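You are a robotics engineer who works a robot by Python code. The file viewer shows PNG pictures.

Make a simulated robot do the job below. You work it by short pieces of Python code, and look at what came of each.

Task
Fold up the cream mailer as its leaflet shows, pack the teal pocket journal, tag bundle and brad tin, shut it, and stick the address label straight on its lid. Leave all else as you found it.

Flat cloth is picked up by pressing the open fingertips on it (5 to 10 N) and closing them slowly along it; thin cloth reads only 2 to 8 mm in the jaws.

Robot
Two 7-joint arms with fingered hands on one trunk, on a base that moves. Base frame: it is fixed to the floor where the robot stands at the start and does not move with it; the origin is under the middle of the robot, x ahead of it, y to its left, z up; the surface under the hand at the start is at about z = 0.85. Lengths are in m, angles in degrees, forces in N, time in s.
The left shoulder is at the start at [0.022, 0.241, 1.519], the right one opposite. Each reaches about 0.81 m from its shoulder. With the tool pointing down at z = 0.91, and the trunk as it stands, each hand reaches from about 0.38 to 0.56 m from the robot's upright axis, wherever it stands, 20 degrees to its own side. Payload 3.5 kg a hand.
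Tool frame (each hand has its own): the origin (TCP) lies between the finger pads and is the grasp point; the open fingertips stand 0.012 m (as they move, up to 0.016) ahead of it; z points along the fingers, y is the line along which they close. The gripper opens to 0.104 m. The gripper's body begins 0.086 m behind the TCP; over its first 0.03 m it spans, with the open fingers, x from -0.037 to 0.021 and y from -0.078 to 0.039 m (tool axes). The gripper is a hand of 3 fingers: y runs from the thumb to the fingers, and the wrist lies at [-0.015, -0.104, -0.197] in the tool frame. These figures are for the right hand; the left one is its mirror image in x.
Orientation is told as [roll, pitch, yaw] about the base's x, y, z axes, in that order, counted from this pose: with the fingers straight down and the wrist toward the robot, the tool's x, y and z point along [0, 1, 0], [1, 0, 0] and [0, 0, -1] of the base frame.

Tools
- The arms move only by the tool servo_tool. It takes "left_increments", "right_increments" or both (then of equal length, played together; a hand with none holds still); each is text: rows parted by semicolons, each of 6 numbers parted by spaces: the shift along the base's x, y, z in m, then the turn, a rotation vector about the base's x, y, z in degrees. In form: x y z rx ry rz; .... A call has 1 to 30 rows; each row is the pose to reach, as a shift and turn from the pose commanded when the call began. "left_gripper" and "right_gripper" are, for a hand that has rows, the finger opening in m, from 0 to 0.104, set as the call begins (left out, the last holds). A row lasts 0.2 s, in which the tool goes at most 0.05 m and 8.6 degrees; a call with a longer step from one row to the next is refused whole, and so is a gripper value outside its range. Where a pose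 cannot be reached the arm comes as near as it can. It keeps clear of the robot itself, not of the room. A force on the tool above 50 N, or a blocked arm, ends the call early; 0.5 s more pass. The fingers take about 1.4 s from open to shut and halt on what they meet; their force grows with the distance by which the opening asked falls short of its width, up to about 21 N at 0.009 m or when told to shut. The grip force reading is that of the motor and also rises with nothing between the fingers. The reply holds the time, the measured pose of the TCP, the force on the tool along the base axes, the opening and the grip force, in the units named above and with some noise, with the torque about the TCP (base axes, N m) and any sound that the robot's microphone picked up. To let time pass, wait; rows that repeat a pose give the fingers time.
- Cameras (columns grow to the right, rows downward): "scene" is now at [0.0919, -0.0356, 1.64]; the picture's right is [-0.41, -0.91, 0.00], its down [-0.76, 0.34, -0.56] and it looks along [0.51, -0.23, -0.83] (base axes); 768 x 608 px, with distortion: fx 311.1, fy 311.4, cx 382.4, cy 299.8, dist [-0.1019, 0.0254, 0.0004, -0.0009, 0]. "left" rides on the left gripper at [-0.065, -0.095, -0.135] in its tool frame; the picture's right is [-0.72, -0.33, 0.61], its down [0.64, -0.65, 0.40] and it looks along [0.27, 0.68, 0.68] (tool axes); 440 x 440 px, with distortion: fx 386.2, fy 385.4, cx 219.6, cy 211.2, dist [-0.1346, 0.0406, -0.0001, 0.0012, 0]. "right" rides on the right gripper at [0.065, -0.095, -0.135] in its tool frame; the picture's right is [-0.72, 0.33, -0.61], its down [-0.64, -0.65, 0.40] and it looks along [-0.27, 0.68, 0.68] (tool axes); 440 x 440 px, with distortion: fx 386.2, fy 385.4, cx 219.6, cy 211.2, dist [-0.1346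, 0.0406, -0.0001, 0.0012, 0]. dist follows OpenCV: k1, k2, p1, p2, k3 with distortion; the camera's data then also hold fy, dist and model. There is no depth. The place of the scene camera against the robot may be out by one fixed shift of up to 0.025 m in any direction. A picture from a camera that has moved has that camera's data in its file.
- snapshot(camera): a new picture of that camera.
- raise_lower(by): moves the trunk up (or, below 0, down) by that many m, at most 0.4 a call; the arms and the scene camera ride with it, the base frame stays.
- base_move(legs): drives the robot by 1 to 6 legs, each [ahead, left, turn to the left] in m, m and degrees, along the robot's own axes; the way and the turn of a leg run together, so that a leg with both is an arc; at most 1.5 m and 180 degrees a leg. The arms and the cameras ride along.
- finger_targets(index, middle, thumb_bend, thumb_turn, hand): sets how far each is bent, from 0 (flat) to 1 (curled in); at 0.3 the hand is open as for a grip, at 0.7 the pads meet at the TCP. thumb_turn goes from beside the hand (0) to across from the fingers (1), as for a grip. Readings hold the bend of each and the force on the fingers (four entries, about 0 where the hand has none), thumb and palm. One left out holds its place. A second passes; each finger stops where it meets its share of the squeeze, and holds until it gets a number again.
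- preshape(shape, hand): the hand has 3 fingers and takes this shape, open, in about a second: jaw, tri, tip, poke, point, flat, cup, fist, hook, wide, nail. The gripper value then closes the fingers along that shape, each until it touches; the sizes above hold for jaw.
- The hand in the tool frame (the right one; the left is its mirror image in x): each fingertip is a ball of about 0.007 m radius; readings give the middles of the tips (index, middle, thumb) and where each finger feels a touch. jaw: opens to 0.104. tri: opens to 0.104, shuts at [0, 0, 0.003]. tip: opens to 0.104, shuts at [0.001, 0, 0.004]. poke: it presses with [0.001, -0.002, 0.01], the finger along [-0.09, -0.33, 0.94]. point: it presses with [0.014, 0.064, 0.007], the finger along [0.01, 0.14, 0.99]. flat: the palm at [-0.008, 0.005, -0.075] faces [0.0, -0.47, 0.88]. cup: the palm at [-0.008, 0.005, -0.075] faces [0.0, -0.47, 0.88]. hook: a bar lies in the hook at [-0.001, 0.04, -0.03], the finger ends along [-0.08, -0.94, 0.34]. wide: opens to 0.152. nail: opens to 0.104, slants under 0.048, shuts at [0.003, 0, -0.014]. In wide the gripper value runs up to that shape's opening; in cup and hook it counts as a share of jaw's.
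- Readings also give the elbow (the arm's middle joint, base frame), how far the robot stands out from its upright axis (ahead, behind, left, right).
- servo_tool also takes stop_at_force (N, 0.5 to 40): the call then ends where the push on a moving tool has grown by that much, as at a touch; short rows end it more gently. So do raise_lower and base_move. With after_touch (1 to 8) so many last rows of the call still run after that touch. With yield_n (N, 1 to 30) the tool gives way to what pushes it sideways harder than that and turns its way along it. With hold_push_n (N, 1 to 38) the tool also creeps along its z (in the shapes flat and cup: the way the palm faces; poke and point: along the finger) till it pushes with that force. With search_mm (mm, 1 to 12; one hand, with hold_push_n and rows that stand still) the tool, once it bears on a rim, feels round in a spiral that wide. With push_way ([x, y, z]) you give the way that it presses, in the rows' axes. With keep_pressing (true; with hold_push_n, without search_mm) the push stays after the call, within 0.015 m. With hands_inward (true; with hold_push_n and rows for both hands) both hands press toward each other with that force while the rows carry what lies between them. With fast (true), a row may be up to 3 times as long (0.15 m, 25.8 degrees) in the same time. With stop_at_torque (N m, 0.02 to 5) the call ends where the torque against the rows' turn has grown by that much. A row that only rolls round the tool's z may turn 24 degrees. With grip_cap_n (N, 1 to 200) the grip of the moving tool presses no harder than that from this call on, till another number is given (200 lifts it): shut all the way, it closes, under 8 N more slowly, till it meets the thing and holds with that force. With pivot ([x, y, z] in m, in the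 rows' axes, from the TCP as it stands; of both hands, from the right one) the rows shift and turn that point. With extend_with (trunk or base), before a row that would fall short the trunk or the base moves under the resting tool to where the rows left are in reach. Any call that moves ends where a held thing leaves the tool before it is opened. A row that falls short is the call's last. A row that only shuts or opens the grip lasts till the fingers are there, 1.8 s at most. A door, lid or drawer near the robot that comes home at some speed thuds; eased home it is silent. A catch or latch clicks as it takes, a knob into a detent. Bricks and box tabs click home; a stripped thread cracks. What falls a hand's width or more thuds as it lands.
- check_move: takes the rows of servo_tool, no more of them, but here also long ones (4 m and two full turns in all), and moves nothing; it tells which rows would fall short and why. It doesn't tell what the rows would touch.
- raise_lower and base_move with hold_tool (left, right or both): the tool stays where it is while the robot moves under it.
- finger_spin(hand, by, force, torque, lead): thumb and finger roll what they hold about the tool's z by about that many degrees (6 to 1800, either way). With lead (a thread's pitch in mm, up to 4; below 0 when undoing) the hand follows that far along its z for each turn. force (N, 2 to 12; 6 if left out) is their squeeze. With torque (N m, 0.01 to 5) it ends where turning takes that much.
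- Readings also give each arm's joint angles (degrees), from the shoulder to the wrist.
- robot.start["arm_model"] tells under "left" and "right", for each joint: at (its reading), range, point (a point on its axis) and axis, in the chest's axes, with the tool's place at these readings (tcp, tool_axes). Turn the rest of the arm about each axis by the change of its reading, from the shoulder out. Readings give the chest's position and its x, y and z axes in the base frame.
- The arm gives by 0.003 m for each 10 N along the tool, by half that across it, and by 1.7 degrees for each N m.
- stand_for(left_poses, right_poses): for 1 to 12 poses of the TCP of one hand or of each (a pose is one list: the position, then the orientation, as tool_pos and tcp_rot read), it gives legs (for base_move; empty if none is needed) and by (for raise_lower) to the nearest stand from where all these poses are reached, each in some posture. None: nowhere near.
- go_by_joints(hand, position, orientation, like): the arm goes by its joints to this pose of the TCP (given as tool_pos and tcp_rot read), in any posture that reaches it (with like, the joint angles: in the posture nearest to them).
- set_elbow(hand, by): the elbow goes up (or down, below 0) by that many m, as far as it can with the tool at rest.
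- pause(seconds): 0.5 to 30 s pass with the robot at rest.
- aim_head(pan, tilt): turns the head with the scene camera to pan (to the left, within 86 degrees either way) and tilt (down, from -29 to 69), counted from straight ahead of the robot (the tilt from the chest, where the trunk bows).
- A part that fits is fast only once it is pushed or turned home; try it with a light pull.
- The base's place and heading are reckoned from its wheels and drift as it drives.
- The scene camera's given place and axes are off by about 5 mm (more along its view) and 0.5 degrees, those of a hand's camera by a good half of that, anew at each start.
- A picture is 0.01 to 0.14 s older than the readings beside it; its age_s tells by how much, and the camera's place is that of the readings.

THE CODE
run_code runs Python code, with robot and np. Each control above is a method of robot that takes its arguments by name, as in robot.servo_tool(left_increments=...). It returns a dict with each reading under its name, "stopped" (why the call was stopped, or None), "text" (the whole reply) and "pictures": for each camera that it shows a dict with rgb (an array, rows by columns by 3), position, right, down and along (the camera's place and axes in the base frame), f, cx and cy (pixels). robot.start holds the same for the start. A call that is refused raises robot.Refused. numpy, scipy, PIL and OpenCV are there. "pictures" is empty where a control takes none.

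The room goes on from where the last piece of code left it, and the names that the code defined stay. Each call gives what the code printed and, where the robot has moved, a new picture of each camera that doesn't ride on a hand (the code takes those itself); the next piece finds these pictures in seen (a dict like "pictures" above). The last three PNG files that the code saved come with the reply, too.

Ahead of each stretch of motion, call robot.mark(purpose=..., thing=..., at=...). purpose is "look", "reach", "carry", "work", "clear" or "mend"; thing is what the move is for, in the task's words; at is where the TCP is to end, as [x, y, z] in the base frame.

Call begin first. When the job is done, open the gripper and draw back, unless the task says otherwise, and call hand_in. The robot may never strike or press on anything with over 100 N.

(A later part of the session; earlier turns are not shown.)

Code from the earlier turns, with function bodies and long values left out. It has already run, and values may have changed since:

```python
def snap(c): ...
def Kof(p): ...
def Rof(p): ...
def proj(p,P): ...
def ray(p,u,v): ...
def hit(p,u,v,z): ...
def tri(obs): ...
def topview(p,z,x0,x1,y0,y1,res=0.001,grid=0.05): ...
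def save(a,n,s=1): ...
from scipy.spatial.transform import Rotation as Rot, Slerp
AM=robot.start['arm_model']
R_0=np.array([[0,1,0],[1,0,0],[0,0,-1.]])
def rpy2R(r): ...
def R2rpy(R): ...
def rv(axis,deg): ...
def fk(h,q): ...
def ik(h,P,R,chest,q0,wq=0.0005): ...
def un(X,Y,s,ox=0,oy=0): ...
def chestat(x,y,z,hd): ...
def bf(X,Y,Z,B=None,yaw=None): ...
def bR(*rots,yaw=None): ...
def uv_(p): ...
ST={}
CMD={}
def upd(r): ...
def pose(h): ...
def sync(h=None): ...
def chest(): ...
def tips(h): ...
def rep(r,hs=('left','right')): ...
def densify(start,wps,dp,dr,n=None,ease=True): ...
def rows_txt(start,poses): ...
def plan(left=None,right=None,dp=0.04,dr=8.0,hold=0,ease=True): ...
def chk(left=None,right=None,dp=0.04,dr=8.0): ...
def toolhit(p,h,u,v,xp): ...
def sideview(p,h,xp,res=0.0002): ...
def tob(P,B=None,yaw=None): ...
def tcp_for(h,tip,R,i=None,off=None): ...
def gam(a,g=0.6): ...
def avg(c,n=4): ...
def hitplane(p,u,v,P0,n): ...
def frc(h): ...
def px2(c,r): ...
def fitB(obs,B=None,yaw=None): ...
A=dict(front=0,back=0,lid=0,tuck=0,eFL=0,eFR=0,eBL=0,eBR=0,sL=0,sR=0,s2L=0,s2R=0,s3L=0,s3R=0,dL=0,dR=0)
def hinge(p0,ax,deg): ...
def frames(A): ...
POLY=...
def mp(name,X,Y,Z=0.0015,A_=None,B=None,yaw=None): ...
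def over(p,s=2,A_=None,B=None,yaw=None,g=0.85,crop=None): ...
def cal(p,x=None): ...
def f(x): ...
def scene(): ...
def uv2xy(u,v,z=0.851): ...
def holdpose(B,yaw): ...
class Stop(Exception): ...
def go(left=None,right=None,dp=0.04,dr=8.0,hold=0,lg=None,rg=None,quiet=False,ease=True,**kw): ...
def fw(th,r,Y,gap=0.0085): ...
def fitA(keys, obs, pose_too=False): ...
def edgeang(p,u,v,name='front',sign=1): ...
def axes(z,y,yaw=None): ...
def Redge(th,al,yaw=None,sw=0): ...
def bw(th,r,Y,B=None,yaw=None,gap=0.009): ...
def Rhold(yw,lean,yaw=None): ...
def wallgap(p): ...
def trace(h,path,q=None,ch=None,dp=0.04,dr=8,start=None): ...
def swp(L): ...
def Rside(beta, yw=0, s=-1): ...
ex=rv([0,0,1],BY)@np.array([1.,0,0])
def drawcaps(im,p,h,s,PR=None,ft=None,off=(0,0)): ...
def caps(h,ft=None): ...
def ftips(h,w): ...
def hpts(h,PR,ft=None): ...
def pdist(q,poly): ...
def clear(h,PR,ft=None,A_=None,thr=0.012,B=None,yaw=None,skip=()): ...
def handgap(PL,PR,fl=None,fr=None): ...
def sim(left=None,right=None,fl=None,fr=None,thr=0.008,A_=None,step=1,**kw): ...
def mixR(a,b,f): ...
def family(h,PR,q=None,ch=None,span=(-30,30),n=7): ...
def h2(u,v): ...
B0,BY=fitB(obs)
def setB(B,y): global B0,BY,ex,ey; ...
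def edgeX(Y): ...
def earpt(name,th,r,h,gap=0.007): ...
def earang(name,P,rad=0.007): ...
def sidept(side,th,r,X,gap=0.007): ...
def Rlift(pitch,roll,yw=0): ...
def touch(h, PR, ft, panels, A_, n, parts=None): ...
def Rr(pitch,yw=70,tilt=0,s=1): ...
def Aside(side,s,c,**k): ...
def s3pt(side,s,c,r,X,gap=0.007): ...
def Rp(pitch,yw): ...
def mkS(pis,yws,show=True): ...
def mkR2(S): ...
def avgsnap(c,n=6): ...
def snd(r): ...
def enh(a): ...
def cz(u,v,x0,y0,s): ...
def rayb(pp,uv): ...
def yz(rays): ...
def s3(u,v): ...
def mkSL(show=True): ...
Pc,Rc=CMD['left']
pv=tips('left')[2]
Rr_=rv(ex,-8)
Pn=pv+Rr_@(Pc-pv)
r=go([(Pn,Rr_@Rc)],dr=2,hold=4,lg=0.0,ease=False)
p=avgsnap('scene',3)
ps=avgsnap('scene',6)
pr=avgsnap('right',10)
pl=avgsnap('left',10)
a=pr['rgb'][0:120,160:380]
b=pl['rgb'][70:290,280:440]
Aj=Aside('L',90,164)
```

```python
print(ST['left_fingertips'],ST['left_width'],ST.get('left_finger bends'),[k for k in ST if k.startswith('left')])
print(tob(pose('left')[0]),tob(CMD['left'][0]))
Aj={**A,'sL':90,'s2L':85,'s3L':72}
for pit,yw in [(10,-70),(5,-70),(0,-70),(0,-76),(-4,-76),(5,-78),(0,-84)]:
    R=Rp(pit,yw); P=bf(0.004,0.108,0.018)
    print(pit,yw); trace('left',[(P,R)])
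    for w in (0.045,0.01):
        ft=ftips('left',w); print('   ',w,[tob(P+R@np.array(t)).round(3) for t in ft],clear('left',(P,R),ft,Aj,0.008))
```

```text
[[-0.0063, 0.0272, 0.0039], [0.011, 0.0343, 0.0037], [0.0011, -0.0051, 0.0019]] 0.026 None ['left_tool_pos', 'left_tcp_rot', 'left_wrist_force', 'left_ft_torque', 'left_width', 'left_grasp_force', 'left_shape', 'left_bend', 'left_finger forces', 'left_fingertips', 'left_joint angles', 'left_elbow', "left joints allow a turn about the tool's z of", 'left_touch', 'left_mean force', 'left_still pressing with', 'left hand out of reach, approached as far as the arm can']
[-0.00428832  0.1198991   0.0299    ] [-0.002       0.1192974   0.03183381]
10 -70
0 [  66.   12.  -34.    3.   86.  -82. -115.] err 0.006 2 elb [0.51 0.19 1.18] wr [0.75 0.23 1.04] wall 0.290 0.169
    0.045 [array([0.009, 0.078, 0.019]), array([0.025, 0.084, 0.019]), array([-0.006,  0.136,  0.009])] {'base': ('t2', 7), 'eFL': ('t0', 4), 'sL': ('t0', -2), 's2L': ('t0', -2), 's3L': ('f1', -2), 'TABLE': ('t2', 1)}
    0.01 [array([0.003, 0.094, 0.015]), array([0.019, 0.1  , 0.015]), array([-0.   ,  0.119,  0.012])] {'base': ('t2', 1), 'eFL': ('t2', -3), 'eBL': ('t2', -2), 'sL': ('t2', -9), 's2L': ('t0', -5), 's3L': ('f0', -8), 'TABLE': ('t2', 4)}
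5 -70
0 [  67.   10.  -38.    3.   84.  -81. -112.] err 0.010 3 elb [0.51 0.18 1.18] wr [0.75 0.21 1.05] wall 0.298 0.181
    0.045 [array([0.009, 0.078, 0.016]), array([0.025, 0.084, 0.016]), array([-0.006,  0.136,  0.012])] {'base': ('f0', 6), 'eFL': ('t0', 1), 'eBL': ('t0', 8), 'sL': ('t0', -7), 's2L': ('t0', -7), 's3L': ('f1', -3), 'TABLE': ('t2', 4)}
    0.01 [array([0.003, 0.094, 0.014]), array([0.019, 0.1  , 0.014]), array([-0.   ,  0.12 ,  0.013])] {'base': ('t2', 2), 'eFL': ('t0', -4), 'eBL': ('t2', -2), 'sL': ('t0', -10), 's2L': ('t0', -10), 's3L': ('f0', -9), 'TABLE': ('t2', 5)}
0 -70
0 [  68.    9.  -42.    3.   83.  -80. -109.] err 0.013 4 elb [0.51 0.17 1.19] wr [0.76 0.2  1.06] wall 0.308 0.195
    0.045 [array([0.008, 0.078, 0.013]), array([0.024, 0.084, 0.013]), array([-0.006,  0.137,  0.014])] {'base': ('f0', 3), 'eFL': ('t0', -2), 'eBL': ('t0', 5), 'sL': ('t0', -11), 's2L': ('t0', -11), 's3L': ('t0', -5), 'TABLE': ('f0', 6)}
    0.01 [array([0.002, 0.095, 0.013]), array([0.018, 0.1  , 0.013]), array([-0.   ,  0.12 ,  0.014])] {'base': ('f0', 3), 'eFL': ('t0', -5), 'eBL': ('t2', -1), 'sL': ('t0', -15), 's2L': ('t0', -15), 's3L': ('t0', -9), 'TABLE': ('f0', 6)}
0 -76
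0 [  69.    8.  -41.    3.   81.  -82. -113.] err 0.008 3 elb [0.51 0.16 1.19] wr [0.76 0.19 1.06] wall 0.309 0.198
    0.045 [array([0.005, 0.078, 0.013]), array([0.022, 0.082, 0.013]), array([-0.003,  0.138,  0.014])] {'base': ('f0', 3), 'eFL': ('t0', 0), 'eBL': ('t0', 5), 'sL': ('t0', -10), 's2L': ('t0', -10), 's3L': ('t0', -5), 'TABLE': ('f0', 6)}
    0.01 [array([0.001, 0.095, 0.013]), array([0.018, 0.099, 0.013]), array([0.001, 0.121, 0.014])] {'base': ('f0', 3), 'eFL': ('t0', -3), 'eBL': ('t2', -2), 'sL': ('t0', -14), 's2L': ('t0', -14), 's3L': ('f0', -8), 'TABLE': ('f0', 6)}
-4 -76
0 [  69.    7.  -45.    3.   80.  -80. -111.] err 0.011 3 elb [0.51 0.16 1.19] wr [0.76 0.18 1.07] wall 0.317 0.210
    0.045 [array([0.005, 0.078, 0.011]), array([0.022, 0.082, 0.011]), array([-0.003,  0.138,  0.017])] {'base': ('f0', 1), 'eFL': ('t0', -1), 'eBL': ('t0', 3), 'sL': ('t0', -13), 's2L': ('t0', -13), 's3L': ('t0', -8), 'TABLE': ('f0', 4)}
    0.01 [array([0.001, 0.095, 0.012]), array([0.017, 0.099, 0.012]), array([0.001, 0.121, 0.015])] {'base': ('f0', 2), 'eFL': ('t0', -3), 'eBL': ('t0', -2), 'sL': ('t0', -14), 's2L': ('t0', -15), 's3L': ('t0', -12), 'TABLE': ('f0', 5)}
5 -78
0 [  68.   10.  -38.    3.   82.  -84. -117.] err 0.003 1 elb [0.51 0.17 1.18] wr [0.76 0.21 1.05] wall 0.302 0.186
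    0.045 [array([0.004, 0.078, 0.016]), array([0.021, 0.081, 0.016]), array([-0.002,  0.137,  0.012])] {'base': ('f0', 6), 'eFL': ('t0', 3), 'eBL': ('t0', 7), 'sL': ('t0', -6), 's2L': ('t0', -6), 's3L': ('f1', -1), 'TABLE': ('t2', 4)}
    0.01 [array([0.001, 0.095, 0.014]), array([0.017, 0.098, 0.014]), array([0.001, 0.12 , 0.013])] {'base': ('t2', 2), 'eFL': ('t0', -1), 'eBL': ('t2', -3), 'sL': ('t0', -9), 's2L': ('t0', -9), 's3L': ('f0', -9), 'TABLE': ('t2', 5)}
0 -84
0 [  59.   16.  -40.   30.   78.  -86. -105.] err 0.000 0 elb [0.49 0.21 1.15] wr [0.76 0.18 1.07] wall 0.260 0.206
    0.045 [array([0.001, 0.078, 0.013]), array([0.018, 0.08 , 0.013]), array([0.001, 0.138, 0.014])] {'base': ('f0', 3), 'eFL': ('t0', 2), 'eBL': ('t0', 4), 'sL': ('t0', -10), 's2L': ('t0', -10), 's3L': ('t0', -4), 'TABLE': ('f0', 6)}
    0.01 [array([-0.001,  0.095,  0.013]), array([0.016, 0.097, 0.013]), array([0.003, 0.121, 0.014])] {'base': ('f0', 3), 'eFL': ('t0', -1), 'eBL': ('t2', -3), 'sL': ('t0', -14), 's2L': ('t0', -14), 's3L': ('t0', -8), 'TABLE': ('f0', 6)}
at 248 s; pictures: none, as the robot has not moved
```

```python
# corners seen
def hb(p,u,v,Z): return tob(hit(p,(u+.5)/2-.5,(v+.5)/2-.5,0.851+Z)).round(4)
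print('L wall bottom front',hb(pl,851,516,0.001),'bottom back',hb(pl,323,690,0.001),'top front',hb(pl,663,233,0.0765),'spine',hb(pl,640,230,0.0775))
print('R wall top front',hb(pr,918-880,205,0.0765),'spine inner',hb(pr,980-880,182,0.0775),'bottom',hb(pr,0,466,0.001),hb(pr,1350-880,640,0.001))
print('flap lower back corner',hb(pr,1457-880,160,0.005),'tab',hb(pr,1378-880,104,0.0025),hb(pr,1422-880,138,0.0025))
```

```text
L wall bottom front [-0.0814  0.1135  0.001 ] bottom back [0.0791 0.1161 0.001 ] top front [-0.0827  0.114   0.0765] spine [-0.0792  0.1109  0.0775]
R wall top front [-0.0819 -0.125   0.0765] spine inner [-0.0774 -0.1182  0.0775] bottom [-0.0725 -0.1248  0.001 ] [ 0.0428 -0.122   0.001 ]
flap lower back corner [0.0697 0.0943 0.005 ] tab [0.0272 0.0945 0.0025] [0.0516 0.095  0.0025]
at 248 s; pictures: none, as the robot has not moved
```

```python
setB(bf(0,-0.004,0),BY)
Aj={**A,'sL':90,'s2L':85,'s3L':82}
print('now',clear('left',pose('left'),None,Aj,0.008),tob(pose('left')[0]))
for pit,yw,z in [(16,-74,0.016),(13,-74,0.015),(10,-76,0.015),(7,-78,0.014),(4,-80,0.014),(10,-82,0.014)]:
  for Y in (0.122,0.127):
    R=Rp(pit,yw); P=bf(-0.004,Y,z)
    print(pit,yw,Y); trace('left',[(P,R)])
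    yt=-(0.130-Y)/np.cos(np.radians(pit))
    for yf in (0.035,0.016):
        ft=[[-0.006,yf+Y-0.122,0.004],[0.011,yf+Y-0.122,0.004],[0.001,yt,0.002]]; print('   ',[tob(P+R@np.array(t)).round(3) for t in ft],clear('left',(P,R),ft,Aj,0.005,skip=('eFL','eBL')))
```

```text
now {'eFL': ('t2', 1), 'eBL': ('t2', 7), 'sL': ('t2', -2), 's2L': ('p1', 5), 's3L': ('f0', 0)} [-0.00428832  0.1238991   0.0299    ]
16 -74 0.122
0 [  61.   16.  -30.   11.   87.  -87. -117.] err 0.002 1 elb [0.5  0.21 1.16] wr [0.74 0.25 1.03] wall 0.262 0.149
    [array([-0.   ,  0.087,  0.022]), array([0.016, 0.092, 0.022]), array([-0.005,  0.129,  0.012])] {'base': ('t2', 4), 'sL': ('t2', -1), 's2L': ('p1', 1), 's3L': ('p1', 1), 'TABLE': ('t2', 4)}
    [array([-0.005,  0.105,  0.017]), array([0.011, 0.109, 0.017]), array([-0.005,  0.129,  0.012])] {'base': ('t2', 4), 'sL': ('t2', -1), 's2L': ('p1', -4), 's3L': ('f0', -8), 'TABLE': ('t2', 4)}
16 -74 0.127
0 [  61.   16.  -29.   11.   87.  -87. -117.] err 0.003 1 elb [0.5  0.21 1.16] wr [0.74 0.26 1.03] wall 0.261 0.145
    [array([0.001, 0.087, 0.023]), array([0.017, 0.092, 0.023]), array([-0.004,  0.13 ,  0.013])] {'sL': ('t2', -1), 's2L': ('p1', -2), 's3L': ('p1', -2)}
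    [array([-0.004,  0.105,  0.018]), array([0.012, 0.11 , 0.018]), array([-0.004,  0.13 ,  0.013])] {'sL': ('p1', -1), 's2L': ('p1', -7), 's3L': ('f0', -9)}
13 -74 0.122
0 [  58.   18.  -32.   20.   87.  -86. -111.] err 0.000 0 elb [0.49 0.22 1.15] wr [0.74 0.24 1.03] wall 0.251 0.155
    [array([-0.   ,  0.087,  0.019]), array([0.016, 0.091, 0.019]), array([-0.005,  0.13 ,  0.011])] {'base': ('t2', 4), 'sL': ('t2', -1), 's2L': ('p1', 2), 's3L': ('f1', 2), 'TABLE': ('t2', 3)}
    [array([-0.005,  0.104,  0.015]), array([0.011, 0.109, 0.015]), array([-0.005,  0.13 ,  0.011])] {'base': ('t2', 4), 'sL': ('t2', -1), 's2L': ('p1', -2), 's3L': ('f0', -8), 'TABLE': ('t2', 3)}
13 -74 0.127
0 [  62.   16.  -32.   11.   86.  -86. -116.] err 0.000 0 elb [0.5  0.21 1.16] wr [0.74 0.25 1.04] wall 0.264 0.151
    [array([0.001, 0.087, 0.02 ]), array([0.018, 0.092, 0.02 ]), array([-0.004,  0.13 ,  0.012])] {'base': ('t2', 5), 'sL': ('t2', -1), 's2L': ('p1', -1), 's3L': ('p1', -1), 'TABLE': ('t2', 5)}
    [array([-0.004,  0.105,  0.016]), array([0.012, 0.109, 0.016]), array([-0.004,  0.13 ,  0.012])] {'base': ('t2', 5), 'sL': ('t2', -1), 's2L': ('p1', -4), 's3L': ('f0', -9), 'TABLE': ('t2', 5)}
10 -76 0.122
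0 [  58.   18.  -33.   24.   85.  -86. -109.] err 0.000 0 elb [0.49 0.22 1.14] wr [0.75 0.23 1.04] wall 0.250 0.163
    [array([-0.001,  0.086,  0.017]), array([0.015, 0.091, 0.017]), array([-0.005,  0.13 ,  0.012])] {'base': ('t2', 4), 'sL': ('t2', -1), 's3L': ('f1', 2), 'TABLE': ('t2', 4)}
    [array([-0.006,  0.105,  0.014]), array([0.011, 0.109, 0.014]), array([-0.005,  0.13 ,  0.012])] {'base': ('f1', 4), 'sL': ('t2', -1), 's2L': ('p1', 1), 's3L': ('f1', -9), 'TABLE': ('t2', 4)}
10 -76 0.127
0 [  60.   17.  -34.   18.   84.  -86. -112.] err 0.000 0 elb [0.49 0.21 1.15] wr [0.75 0.24 1.04] wall 0.259 0.158
    [array([-0.   ,  0.087,  0.018]), array([0.016, 0.091, 0.018]), array([-0.004,  0.13 ,  0.013])] {'base': ('t2', 5), 'sL': ('t2', -1), 's2L': ('p1', 2), 's3L': ('p1', 2), 'TABLE': ('t2', 5)}
    [array([-0.005,  0.105,  0.015]), array([0.012, 0.109, 0.015]), array([-0.004,  0.13 ,  0.013])] {'base': ('f0', 4), 'sL': ('t2', -1), 's2L': ('p1', -2), 's3L': ('f0', -9), 'TABLE': ('t2', 5)}
7 -78 0.122
0 [  67.   11.  -36.    3.   83.  -85. -119.] err 0.001 0 elb [0.51 0.18 1.18] wr [0.75 0.22 1.05] wall 0.292 0.171
    [array([-0.003,  0.086,  0.014]), array([0.014, 0.09 , 0.014]), array([-0.005,  0.13 ,  0.011])] {'base': ('t2', 4), 'sL': ('t2', -1), 's3L': ('f1', 2), 'TABLE': ('t2', 3)}
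    [array([-0.006,  0.105,  0.012]), array([0.01 , 0.108, 0.012]), array([-0.005,  0.13 ,  0.011])] {'base': ('f0', 2), 'sL': ('t2', -1), 's2L': ('p1', 5), 's3L': ('f0', -9), 'TABLE': ('t2', 3)}
7 -78 0.127
0 [  59.   17.  -35.   22.   83.  -86. -110.] err 0.000 0 elb [0.49 0.22 1.15] wr [0.75 0.23 1.05] wall 0.256 0.168
    [array([-0.002,  0.086,  0.015]), array([0.015, 0.09 , 0.015]), array([-0.004,  0.13 ,  0.012])] {'base': ('t2', 4), 'sL': ('t2', -1), 's2L': ('p1', 4), 's3L': ('f1', 2), 'TABLE': ('t2', 4)}
    [array([-0.005,  0.105,  0.013]), array([0.011, 0.108, 0.013]), array([-0.004,  0.13 ,  0.012])] {'base': ('f0', 2), 'sL': ('t2', -1), 's2L': ('p1', 1), 's3L': ('f0', -9), 'TABLE': ('t2', 4)}
4 -80 0.122
0 [  67.   10.  -38.    3.   81.  -85. -119.] err 0.002 1 elb [0.51 0.18 1.18] wr [0.76 0.21 1.05] wall 0.299 0.180
    [array([-0.004,  0.086,  0.012]), array([0.013, 0.089, 0.012]), array([-0.004,  0.13 ,  0.011])] {'base': ('f0', 2), 'sL': ('t2', -1), 's2L': ('t0', 3), 's3L': ('f1', 2), 'TABLE': ('t2', 4)}
    [array([-0.007,  0.105,  0.011]), array([0.01 , 0.108, 0.011]), array([-0.004,  0.13 ,  0.011])] {'base': ('f0', 1), 'sL': ('t2', -1), 's2L': ('t0', 3), 's3L': ('f0', -9), 'TABLE': ('f0', 4)}
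4 -80 0.127
0 [  68.   11.  -38.    3.   81.  -85. -119.] err 0.001 0 elb [0.51 0.18 1.18] wr [0.76 0.22 1.05] wall 0.297 0.176
    [array([-0.003,  0.086,  0.013]), array([0.014, 0.089, 0.013]), array([-0.004,  0.13 ,  0.012])] {'base': ('f0', 3), 'sL': ('t2', -1), 's3L': ('f1', 2), 'TABLE': ('t2', 4)}
    [array([-0.006,  0.105,  0.011]), array([0.011, 0.108, 0.011]), array([-0.004,  0.13 ,  0.012])] {'base': ('f0', 1), 'sL': ('t2', -1), 's2L': ('p1', 5), 's3L': ('f0', -9), 'TABLE': ('f0', 4)}
10 -82 0.122
0 [  63.   14.  -32.   11.   80.  -88. -119.] err 0.004 1 elb [0.5  0.2  1.17] wr [0.75 0.23 1.04] wall 0.275 0.167
    [array([-0.005,  0.086,  0.016]), array([0.012, 0.089, 0.016]), array([-0.004,  0.13 ,  0.011])] {'base': ('t2', 3), 'sL': ('t2', -1), 's3L': ('f1', 4), 'TABLE': ('t2', 3)}
    [array([-0.008,  0.105,  0.013]), array([0.009, 0.107, 0.013]), array([-0.004,  0.13 ,  0.011])] {'base': ('f1', 3), 'sL': ('t2', -1), 's2L': ('p1', 3), 's3L': ('f0', -9), 'TABLE': ('t2', 3)}
10 -82 0.127
0 [  63.   14.  -31.   11.   79.  -88. -119.] err 0.005 2 elb [0.5  0.2  1.17] wr [0.75 0.23 1.05] wall 0.273 0.163
    [array([-0.004,  0.086,  0.017]), array([0.012, 0.089, 0.017]), array([-0.003,  0.13 ,  0.012])] {'base': ('t2', 4), 'sL': ('t2', -1), 's2L': ('p1', 3), 's3L': ('p1', 3), 'TABLE': ('t2', 4)}
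    [array([-0.007,  0.105,  0.014]), array([0.01 , 0.107, 0.014]), array([-0.003,  0.13 ,  0.012])] {'base': ('f0', 3), 'sL': ('t2', -1), 's2L': ('p1', -1), 's3L': ('f0', -9), 'TABLE': ('t2', 4)}
at 248 s; pictures: none, as the robot has not moved
```

```python
print(ST['left_bend'],ST['left_touch'])
robot.mark(purpose='mend',thing='cream mailer, left roll flap',at=[float(x) for x in bf(-0.004,0.121,0.0145)])
r=upd(robot.finger_targets(index=0.44,middle=0.43,thumb_bend=0.665,hand='left')); rep(r,('left',)); print(r['left_fingertips'],r['left_bend'])
r=upd(robot.base_move(legs=[[0.05,0,0]],hold_tool='both')); rep(r); print(r['text'][:1500])
sync()
print(tob(pose('left')[0]),tob(pose('right')[0]))
pl=avgsnap('left',3); pr=avgsnap('right',3)
save(np.hstack([over(pl,2,Aj),over(pr,2,Aj)]),'c.png',1)
```

```text
[0.55, 0.5, 0.72, 1.0] [[-0.0041, 0.0228, 0.0042], [0.0132, 0.0288, 0.0046], [-0.0013, -0.0012, 0.0031]]
   left_mean force [0.23, 0.21, 0.38]
   left_touch [None, [0.014, 0.0298, 0.0031], None]
   right_mean force [-2.28, -1.54, 15.24]
   right_touch [[0.0098, 0.0362, 0.012], [-0.0084, 0.0341, 0.0124], None]
t 249.5 left [0.7056, 0.1014, 0.8824] [-3.1, -20.1, -91.9] F [0.2, -1.9, -0.6] T [0.0, 0.01, -0.02] w 0.0395 ff [0.0, 1.9, 0.1, 0.0, 0.0, 0.0]
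     q [61.3, 16.9, -27.9, 9.7, 90.6, -88.0, -112.8] elb [0.4982, 0.2149, 1.1613] wall 0.26
[[-0.0051, 0.0387, 0.0041], [0.0121, 0.0352, 0.0024], [-0.0008, -0.0153, 0.0031]] [0.45, 0.49, 0.65, 1.0]
   left_touch [None, [0.0137, 0.0299, 0.003], None]
   right_touch [[0.0104, 0.0384, 0.0122], [-0.0087, 0.0329, 0.0124], None]
   cut short leg 1
t 252.4 left [0.707, 0.1013, 0.8817] [-3.1, -20.1, -91.9] F [-0.2, -2.2, 0.0] T [0.01, 0.01, -0.01] w 0.0403 ff [0.1, 1.6, 0.1, 0.0, 0.0, 0.0]
     q [64.7, 15.1, -27.1, 1.7, 88.9, -88.0, -117.2] elb [0.5081, 0.2063, 1.174] wall 0.27
t 252.4 right [0.6257, -0.1196, 0.8667] [-0.1, 1.7, 48.7] F [-0.4, -0.5, 15.7] T [0.36, -0.36, -0.03] w 0.055 ff [7.7, 7.5, 0.1, 0.1, 0.0, 0.1]
     q [72.7, 21.9, -105.6, 87.6, 50.7, -34.5, 31.4] elb [0.4525, -0.4272, 1.1842] 
t: 252.4
left_tool_pos: [0.707, 0.1013, 0.8817]
left_tcp_rot: [-3.1, -20.1, -91.9]
left_wrist_force: [-0.2, -2.2, 0.0]
left_ft_torque: [0.01, 0.01, -0.01]
left_width: 0.0403
left_grasp_force: 0.8
left_shape: fingers
left_bend: [0.44, 0.49, 0.65, 1.0]
left_finger forces: [0.1, 1.6, 0.1, 0.0, 0.0, 0.0]
left_fingertips: [[-0.0047, 0.0407, 0.0032], [0.0121, 0.0352, 0.0024], [-0.0003, -0.0138, 0.0032]]
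left_touch: [-, [0.0137, 0.0299, 0.003], -]
left_joint angles: [64.7, 15.1, -27.1, 1.7, 88.9, -88.0, -117.2]
left_elbow: [0.5081, 0.2063, 1.174]
right_tool_pos: [0.6257, -0.1196, 0.8667]
right_tcp_rot: [-0.1, 1.7, 48.7]
right_wrist_force: [-0.4, -0.5, 15.7]
right_still pressing with: 15
right_ft_torque: [0.36, -0.36, -0.03]
right_width: 0.055
right_grasp_force: 0.0
right_shape: wide
right_bend: [0.48, 0.49, 0.5, 1.0]
right_finger forces: [7.7, 7.5, 0.1, 0.1, 0.0, 0.1]
right_fingertips: [[0.0057, 0.0349, 0.0036], [-0.0102, 0.034, 0.0039], [-0.0002, -0.0349, 0.0032]]
right_touch: [[0.0104, 0.0384, 0.0122], [-0.0087, 0.0329, 0.0124], -]
right_joint angles: [72.7, 21.9, -105.6, 87.6, 50.7, -34.5, 31.4]
right_elbow: [0.4525, -0.4272, 1.1842]
trunk travel left (down, up): [-0.391, 0.363]
robot x, y, heading: [0.1668, -0.0663, -5.3]
stands out: [0.586, 0.24, 0.444, 0.398]
chest position: [0.1929, -0.0744, 1.2969]
chest axes: [[0.9939, -0.0889, -0.0653], [0.0891, 0.996, 0.0003], [0.065, -0.0061, 0.9979]]
head pan, tilt: [0.0, 50.0]
cut short: leg 1
[-0.00249079  0.12142344  0.0307    ] [ 0.01584275 -0.11324735  0.0157    ]
at 252 s; pictures: scene, c.png
```

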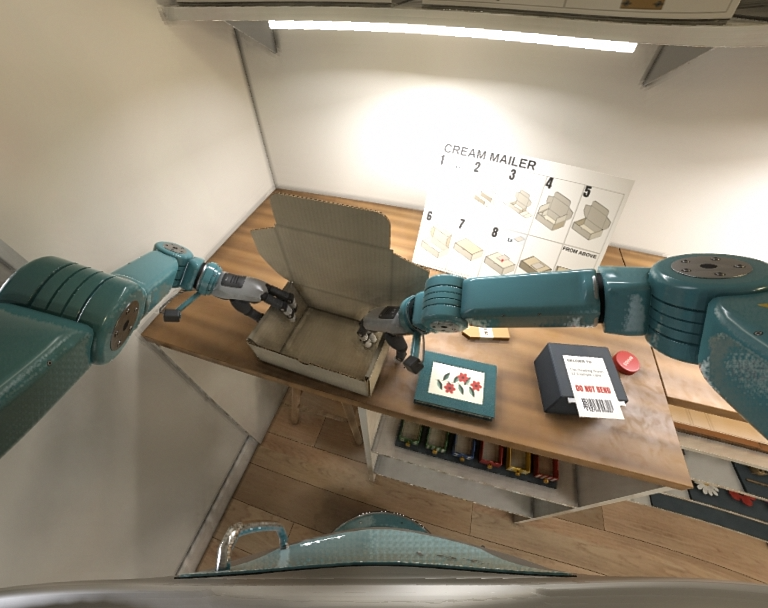

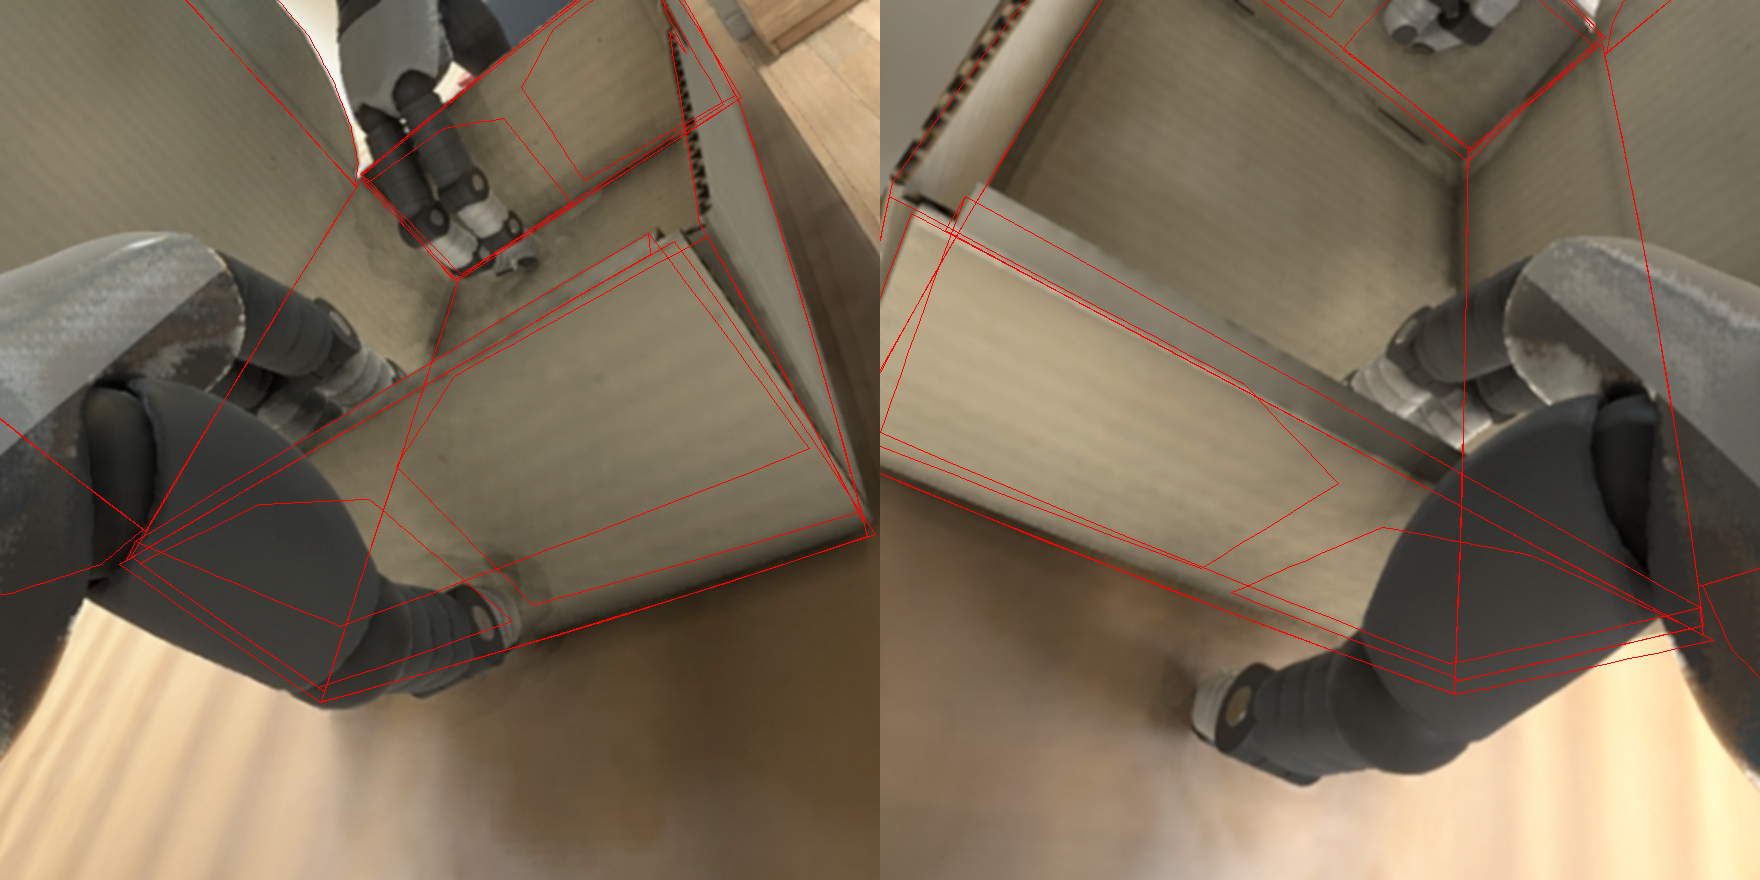

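```python
print(AM['left']['range'])
cp,cR=chest()
fw=rv([0,0,1],-5.3)@np.array([1,0,0]); lf=rv([0,0,1],-5.3)@np.array([0,1,0])
for d,dl,dz in [(0,0,0),(0.05,0,0),(0,0,-0.04),(0,0,0.04),(0.03,0.04,0),(0.03,-0.04,0)]:
    print('shift',d,dl,dz)
    ch=(cp+fw*d+lf*dl+np.array([0,0,dz]),cR)
    for pit,yw,z in [(21,-68,0.03),(7,-70,0.0145),(7,-78,0.0145),(7,-62,0.0145)]:
        q0=np.array([55,20,-35,35,85,-84,-105.])
        q,e,er,pts=ik('left',bf(-0.004,0.121,z),Rp(pit,yw),ch,q0); print('   ',pit,yw,q.round(),round(e,4),round(er,1),'elbow gap %.2f'%wallgap(pts[3]))
```

```text
[[-66.0, 170.0], [-23.0, 147.0], [-147.0, 147.0], [2.0, 144.0], [-164.0, 164.0], [-115.0, 115.0], [-172.0, 172.0]]
shift 0 0 0
    21 -68 [  50.   23.  -27.   34.   94.  -85. -104.] 0.0 0.0 elbow gap 0.22
    7 -70 [ 49.  24. -34.  45.  84. -81. -93.] 0.0 0.0 elbow gap 0.22
    7 -78 [  55.   20.  -36.   32.   84.  -86. -104.] 0.0 0.0 elbow gap 0.24
    7 -62 [ 44.  27. -32.  54.  83. -75. -83.] 0.0 0.0 elbow gap 0.21
shift 0.05 0 0
    21 -68 [ 35.  31. -24.  60.  97. -82. -93.] 0.0 0.0 elbow gap 0.17
    7 -70 [ 37.  32. -32.  67.  85. -79. -84.] 0.0 0.0 elbow gap 0.17
    7 -78 [ 41.  30. -34.  61.  86. -84. -92.] 0.0 0.0 elbow gap 0.18
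    7 -62 [ 32.  33. -29.  73.  83. -74. -75.] 0.0 0.0 elbow gap 0.17
shift 0 0 -0.04
    21 -68 [ 47.  27. -26.  47.  95. -86. -94.] 0.0 0.0 elbow gap 0.19
    7 -70 [ 49.  27. -33.  55.  85. -83. -86.] 0.0 0.0 elbow gap 0.19
    7 -78 [ 54.  24. -35.  45.  85. -89. -95.] 0.0 0.0 elbow gap 0.20
    7 -62 [ 44.  30. -31.  62.  83. -78. -76.] 0.0 0.0 elbow gap 0.18
shift 0 0 0.04
    21 -68 [  56.   17.  -29.   11.   94.  -83. -118.] 0.004 1.3 elbow gap 0.27
    7 -70 [  52.   18.  -34.   27.   85.  -78. -105.] 0.0 0.0 elbow gap 0.26
    7 -78 [  60.   14.  -38.   11.   85.  -81. -118.] 0.004 1.3 elbow gap 0.29
    7 -62 [ 45.  23. -32.  42.  84. -72. -92.] 0.0 0.0 elbow gap 0.24
shift 0.03 0.04 0
    21 -68 [ 38.  26. -27.  57.  94. -80. -91.] 0.0 0.0 elbow gap 0.16
    7 -70 [ 41.  26. -34.  63.  82. -77. -82.] 0.0 0.0 elbow gap 0.16
    7 -78 [ 45.  24. -36.  55.  84. -83. -91.] 0.0 0.0 elbow gap 0.18
    7 -62 [ 36.  28. -31.  69.  80. -73. -73.] 0.0 0.0 elbow gap 0.16
shift 0.03 -0.04 0
    21 -68 [  43.   30.  -25.   44.   97.  -87. -102.] 0.0 0.0 elbow gap 0.22
    7 -70 [ 42.  31. -31.  54.  87. -82. -92.] 0.0 0.0 elbow gap 0.22
    7 -78 [  47.   29.  -34.   46.   87.  -88. -101.] 0.0 0.0 elbow gap 0.23
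    7 -62 [ 38.  34. -29.  62.  86. -77. -84.] 0.0 0.0 elbow gap 0.21
at 252 s; pictures: none, as the robot has not moved
```

```python
r=upd(robot.set_elbow(hand='left',by=-0.04)); rep(r,('left',)); sync('left')
R=Rp(7,-72); P=bf(-0.004,0.121,0.0145)
trace('left',[(P,R)])
print(tob(pose('left')[0]))
```

```text
left_touch [None, [0.0121, 0.0405, 0.006], None]
   right_touch [[0.01, 0.0342, 0.0111], [-0.0073, 0.034, 0.0115], None]
t 254.1 left [0.7072, 0.1013, 0.8821] [-3.2, -20.3, -92.0] F [-0.2, -1.1, 1.2] T [-0.06, -0.01, -0.03] w 0.0398 ff [0.3, 0.4, 0.1, 0.0, 0.0, 0.0]
     q [65.1, 15.8, -74.6, 2.3, 136.3, -87.1, -117.2] elb [0.5045, 0.1974, 1.1593] wall 0.27
0 [  67.   13.  -81.    3.  129.  -82. -116.] err 0.008 3 elb [0.51 0.18 1.17] wr [0.75 0.23 1.04] wall 0.290 0.166
[-0.00230904  0.12150693  0.0311    ]
at 254 s; pictures: scene
```

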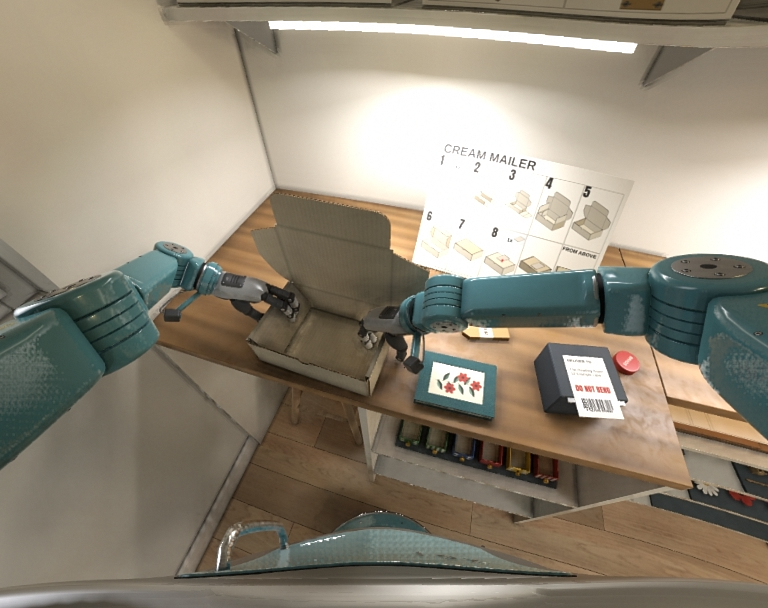

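```python
cp,cR=chest(); q0=np.array(ST['left_joint angles'])
def fkw(h,q,ch=None):
    cp,cR=ch or chest(); p,r,pts=fk(h,q); return cp+cR@p,cR@r,pts@cR.T+cp
print('model err',fkw('left',q0)[0]-pose('left')[0])
for q4 in (2,10,15,20,25,30,40):
    q=q0.copy(); q[3]=q4; pts=fkw('left',q)[2]; print(q4,np.linalg.norm(pts[5]-pts[1]).round(4))
for tgt in [(bf(-0.002,0.121,0.031),Rp(21,-68)),(bf(-0.004,0.121,0.022),Rp(10,-72))]:
  for seed in ([50,23,-27,34,94,-85,-104.],[55,30,-60,34,120,-95,-104.],[60,30,-75,34,136,-95,-110.]):
    q1,e,er,pts=ik('left',*tgt,(cp,cR),np.array(seed)); print(q1.round(),round(e,4),'elb',pts[3].round(3),round(wallgap(pts[3]),2))
    print('   ',[tuple((tob(fkw('left',q0+(q1-q0)*f)[0])*1000).round().astype(int).tolist()) for f in np.linspace(0,1,7)])
```

```text
model err [ 0.00098479  0.00059506 -0.00038772]
2 0.5809
10 0.5828
15 0.5825
20 0.5811
25 0.5787
30 0.5751
40 0.5647
[  51.   23.  -27.   32.   94.  -85. -104.] 0.0 elb [0.467 0.247 1.121] 0.22
    [(-2, 122, 31), (-8, 106, 23), (-11, 95, 20), (-11, 91, 20), (-9, 93, 22), (-6, 103, 26), (-2, 121, 31)]
[  56.   28.  -56.   32.  120.  -78. -107.] 0.0 elb [0.473 0.263 1.139] 0.22
    [(-2, 122, 31), (-4, 118, 26), (-6, 116, 23), (-6, 114, 22), (-5, 115, 23), (-4, 117, 26), (-2, 121, 31)]
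[  60.   30.  -72.   32.  135.  -75. -109.] 0.0 elb [0.478 0.268 1.15 ] 0.22
    [(-2, 122, 31), (0, 123, 29), (0, 124, 27), (0, 124, 27), (0, 123, 27), (-1, 122, 29), (-2, 121, 31)]
[ 51.  23. -33.  40.  87. -83. -98.] 0.0 elb [0.466 0.247 1.12 ] 0.22
    [(-2, 122, 31), (-11, 105, 20), (-16, 93, 14), (-18, 88, 11), (-16, 91, 12), (-11, 102, 16), (-4, 121, 22)]
[ 58.  29. -61.  40. 112. -74. -99.] 0.0 elb [0.475 0.267 1.145] 0.22
    [(-2, 122, 31), (-5, 119, 24), (-8, 117, 19), (-9, 116, 16), (-8, 116, 16), (-7, 118, 18), (-4, 121, 22)]
[  63.   31.  -78.   40.  126.  -70. -102.] 0.0 elb [0.483 0.272 1.162] 0.22
    [(-2, 122, 31), (0, 125, 28), (1, 126, 25), (1, 127, 23), (0, 126, 22), (-2, 124, 22), (-4, 121, 22)]
at 254 s; pictures: none, as the robot has not moved
```

```python
tgt=(bf(-0.004,0.121,0.019),Rp(8,-72))
best=None
for s3 in (-70,-74,-78,-82):
    q1,e,er,pts=ik('left',*tgt,(cp,cR),np.array([62,30,s3,40,48-s3,-72,-100.]))
    path=np.array([tob(fkw('left',q0+(q1-q0)*f)[0]) for f in np.linspace(0,1,9)]); dev=np.abs(path[:,:2]-[-0.003,0.121]).max()
    print(q1.round(),round(e,4),round(dev,4),path[:,2].min().round(4))
    if best is None or dev<best[0]: best=(dev,q1)
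def rpy(R): return [float(x) for x in Rot.from_matrix(R@R_0.T).as_euler('xyz',degrees=True)]
print(rpy(pose('left')[1]),ST['left_tcp_rot'],rpy(tgt[1]))
q1=best[1]
```

```text
[ 61.  30. -70.  42. 118. -70. -99.] 0.0 0.0016 0.0164
[ 62.  31. -74.  42. 121. -69. -99.] 0.0 0.0039 0.0178
[  63.   31.  -78.   42.  124.  -68. -100.] 0.0 0.0059 0.0188
[  64.   31.  -82.   42.  128.  -67. -101.] 0.0 0.0077 0.019
[-3.2000000000000046, -20.299999999999997, -91.99999999999997] [-3.2, -20.3, -92.0] [0.0, -7.999999999999998, -96.67275649277768]
at 254 s; pictures: none, as the robot has not moved
```

```python
robot.mark(purpose='mend',thing='cream mailer, left roll flap',at=[float(x) for x in tgt[0]])
try:
    r=upd(robot.go_by_joints(hand='left',position=[float(x) for x in tgt[0]],orientation=rpy(tgt[1]),like=[float(x) for x in q1])); rep(r); sync('left')
except robot.Refused as e: print('refused',e)
print(tob(pose('left')[0]),[tob(t).round(3) for t in tips('left')],ST['left_bend'])
pl=avgsnap('left',3); pr=avgsnap('right',3)
save(np.hstack([over(pl,2,Aj),over(pr,2,Aj)]),'c.png',1)
```

```text
left_touch [None, [0.012, 0.036, 0.0045], None]
   right_touch [[0.01, 0.0395, 0.0118], [-0.0078, 0.0342, 0.0116], None]
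t 256.7 left [0.7061, 0.1019, 0.8687] [-0.4, -8.1, -96.4] F [-1.2, -0.5, 1.1] T [-0.04, 0.0, -0.04] w 0.0398 ff [0.1, 0.8, 0.1, 0.1, 0.0, 0.0]
     q [59.9, 30.2, -68.2, 41.7, 115.8, -71.0, -98.2] elb [0.4784, 0.2706, 1.1493] wall 0.22
t 256.7 right [0.6258, -0.1202, 0.8667] [-0.3, 1.7, 48.8] F [0.3, -0.3, 13.7] T [0.31, -0.37, -0.01] w 0.0561 ff [2.4, 11.3, 0.1, 0.1, 0.0, 0.0]
     q [72.7, 22.0, -105.6, 87.7, 50.5, -34.6, 31.4] elb [0.4525, -0.4272, 1.1842] 
[-0.00355908  0.12159297  0.0177    ] [array([0.005, 0.081, 0.02 ]), array([0.019, 0.086, 0.02 ]), array([-0.008,  0.134,  0.013])] [0.44, 0.44, 0.65, 1.0]
at 257 s; pictures: scene, c.png
```

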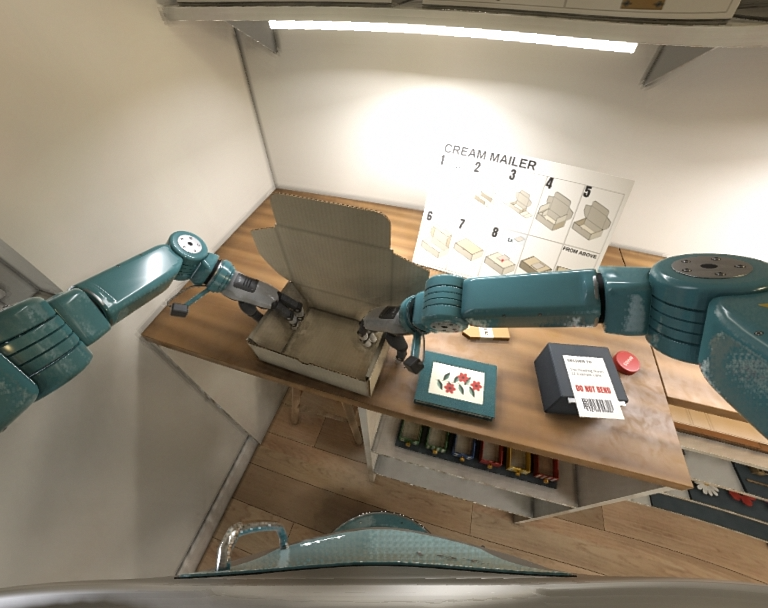

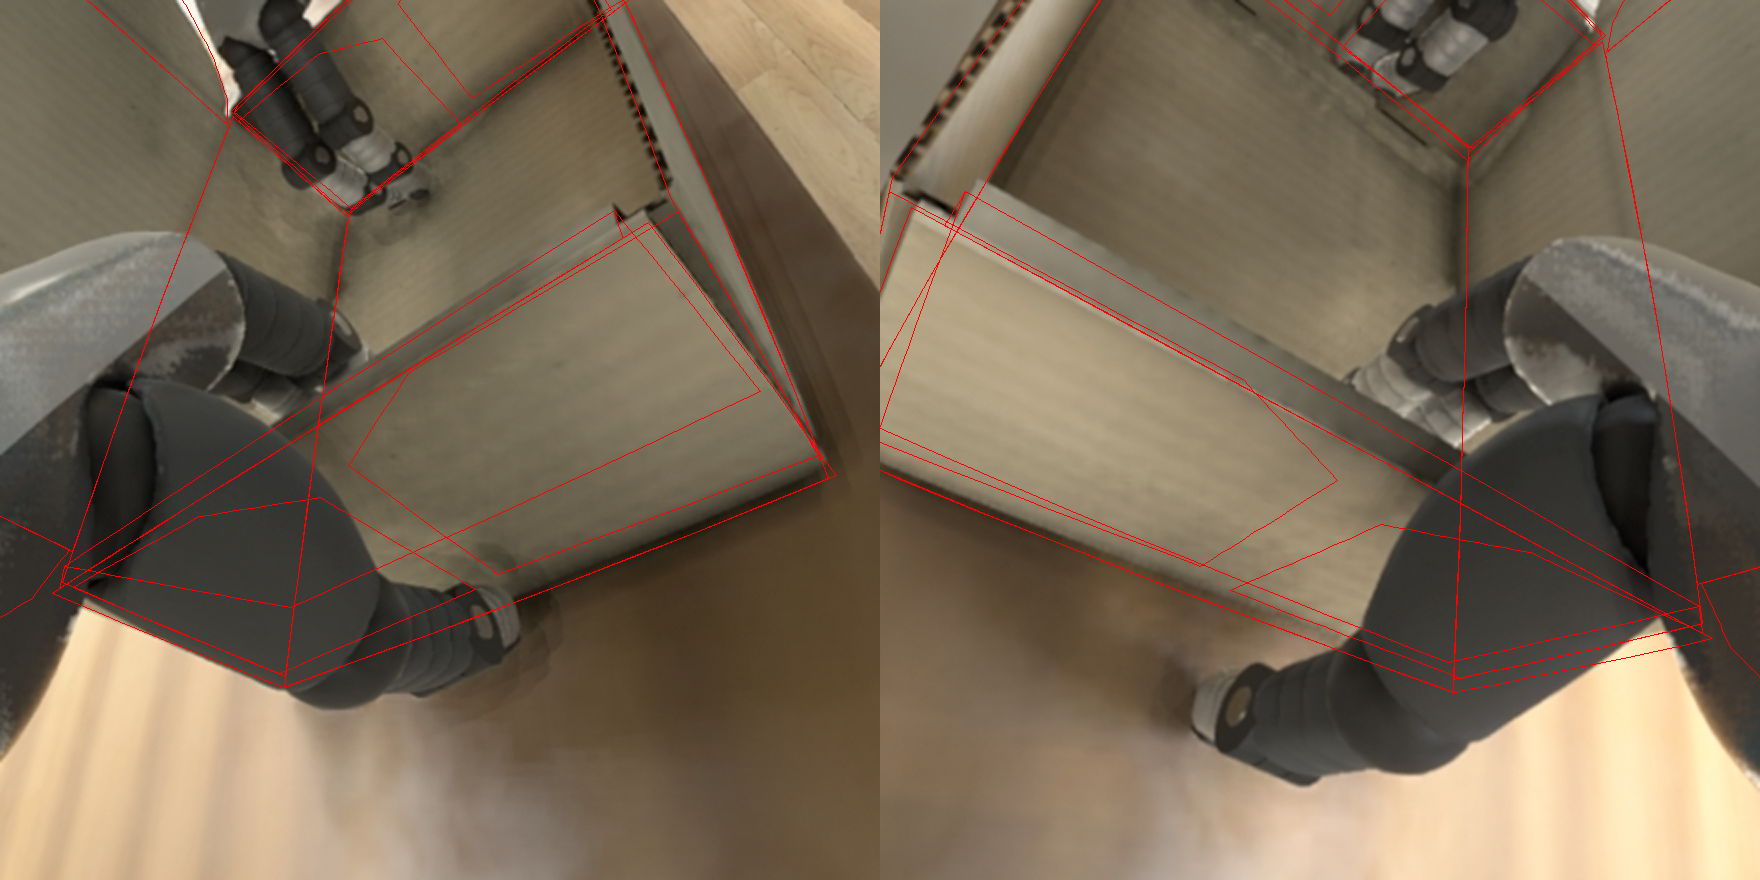

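```python
robot.mark(purpose='work',thing='cream mailer, left roll flap',at=[float(x) for x in bf(-0.004,0.120,0.0155)])
CMD['left']=tgt
go(left=[(bf(-0.004,0.120,0.016),Rp(6,-75))],quiet=True)
r=upd(robot.finger_targets(index=0.72,middle=0.72,thumb_bend=0.70,hand='left')); rep(r); snd(r)
print(tob(pose('left')[0]),[tob(t).round(3) for t in tips('left')],ST['left_bend'])
pl=avgsnap('left',3); pr=avgsnap('right',3)
save(np.hstack([gam(pl['rgb'],.85),gam(pr['rgb'],.85)]),'c.png',2)
```

```text
left_mean force [-0.65, -1.96, 1.13]
   left_touch [[-0.007, 0.0233, 0.0075], [0.0122, 0.028, 0.007], [-0.0011, -0.0051, 0.0042]]
   right_mean force [0.37, 0.13, 13.97]
   right_touch [[0.0097, 0.0331, 0.0116], [-0.0073, 0.0339, 0.0108], None]
t 259.1 left [0.7054, 0.1011, 0.8669] [-0.2, -6.3, -99.4] F [0.2, -1.6, 1.3] T [-0.08, 0.05, 0.0] w 0.0238 ff [6.3, 3.2, 0.0, 0.0, 6.4, 0.0]
     q [61.1, 28.1, -69.3, 39.0, 114.2, -72.8, -100.0] elb [0.4861, 0.2621, 1.1517] wall 0.22
t 259.1 right [0.6256, -0.1198, 0.8648] [-0.3, 1.7, 48.8] F [-1.1, -0.2, 15.0] T [0.35, -0.38, 0.01] w 0.0542 ff [4.7, 10.8, 0.0, 0.0, 0.0, 0.0]
     q [72.6, 21.9, -105.6, 87.6, 50.3, -34.6, 31.5] elb [0.4525, -0.4272, 1.1842] 
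[]
[-0.00386123  0.1205738   0.0159    ] [array([-0.004,  0.092,  0.013]), array([0.016, 0.092, 0.012]), array([-0.007,  0.13 ,  0.012])] [0.52, 0.5, 0.69, 1.0]
at 259 s; pictures: scene, c.png
```

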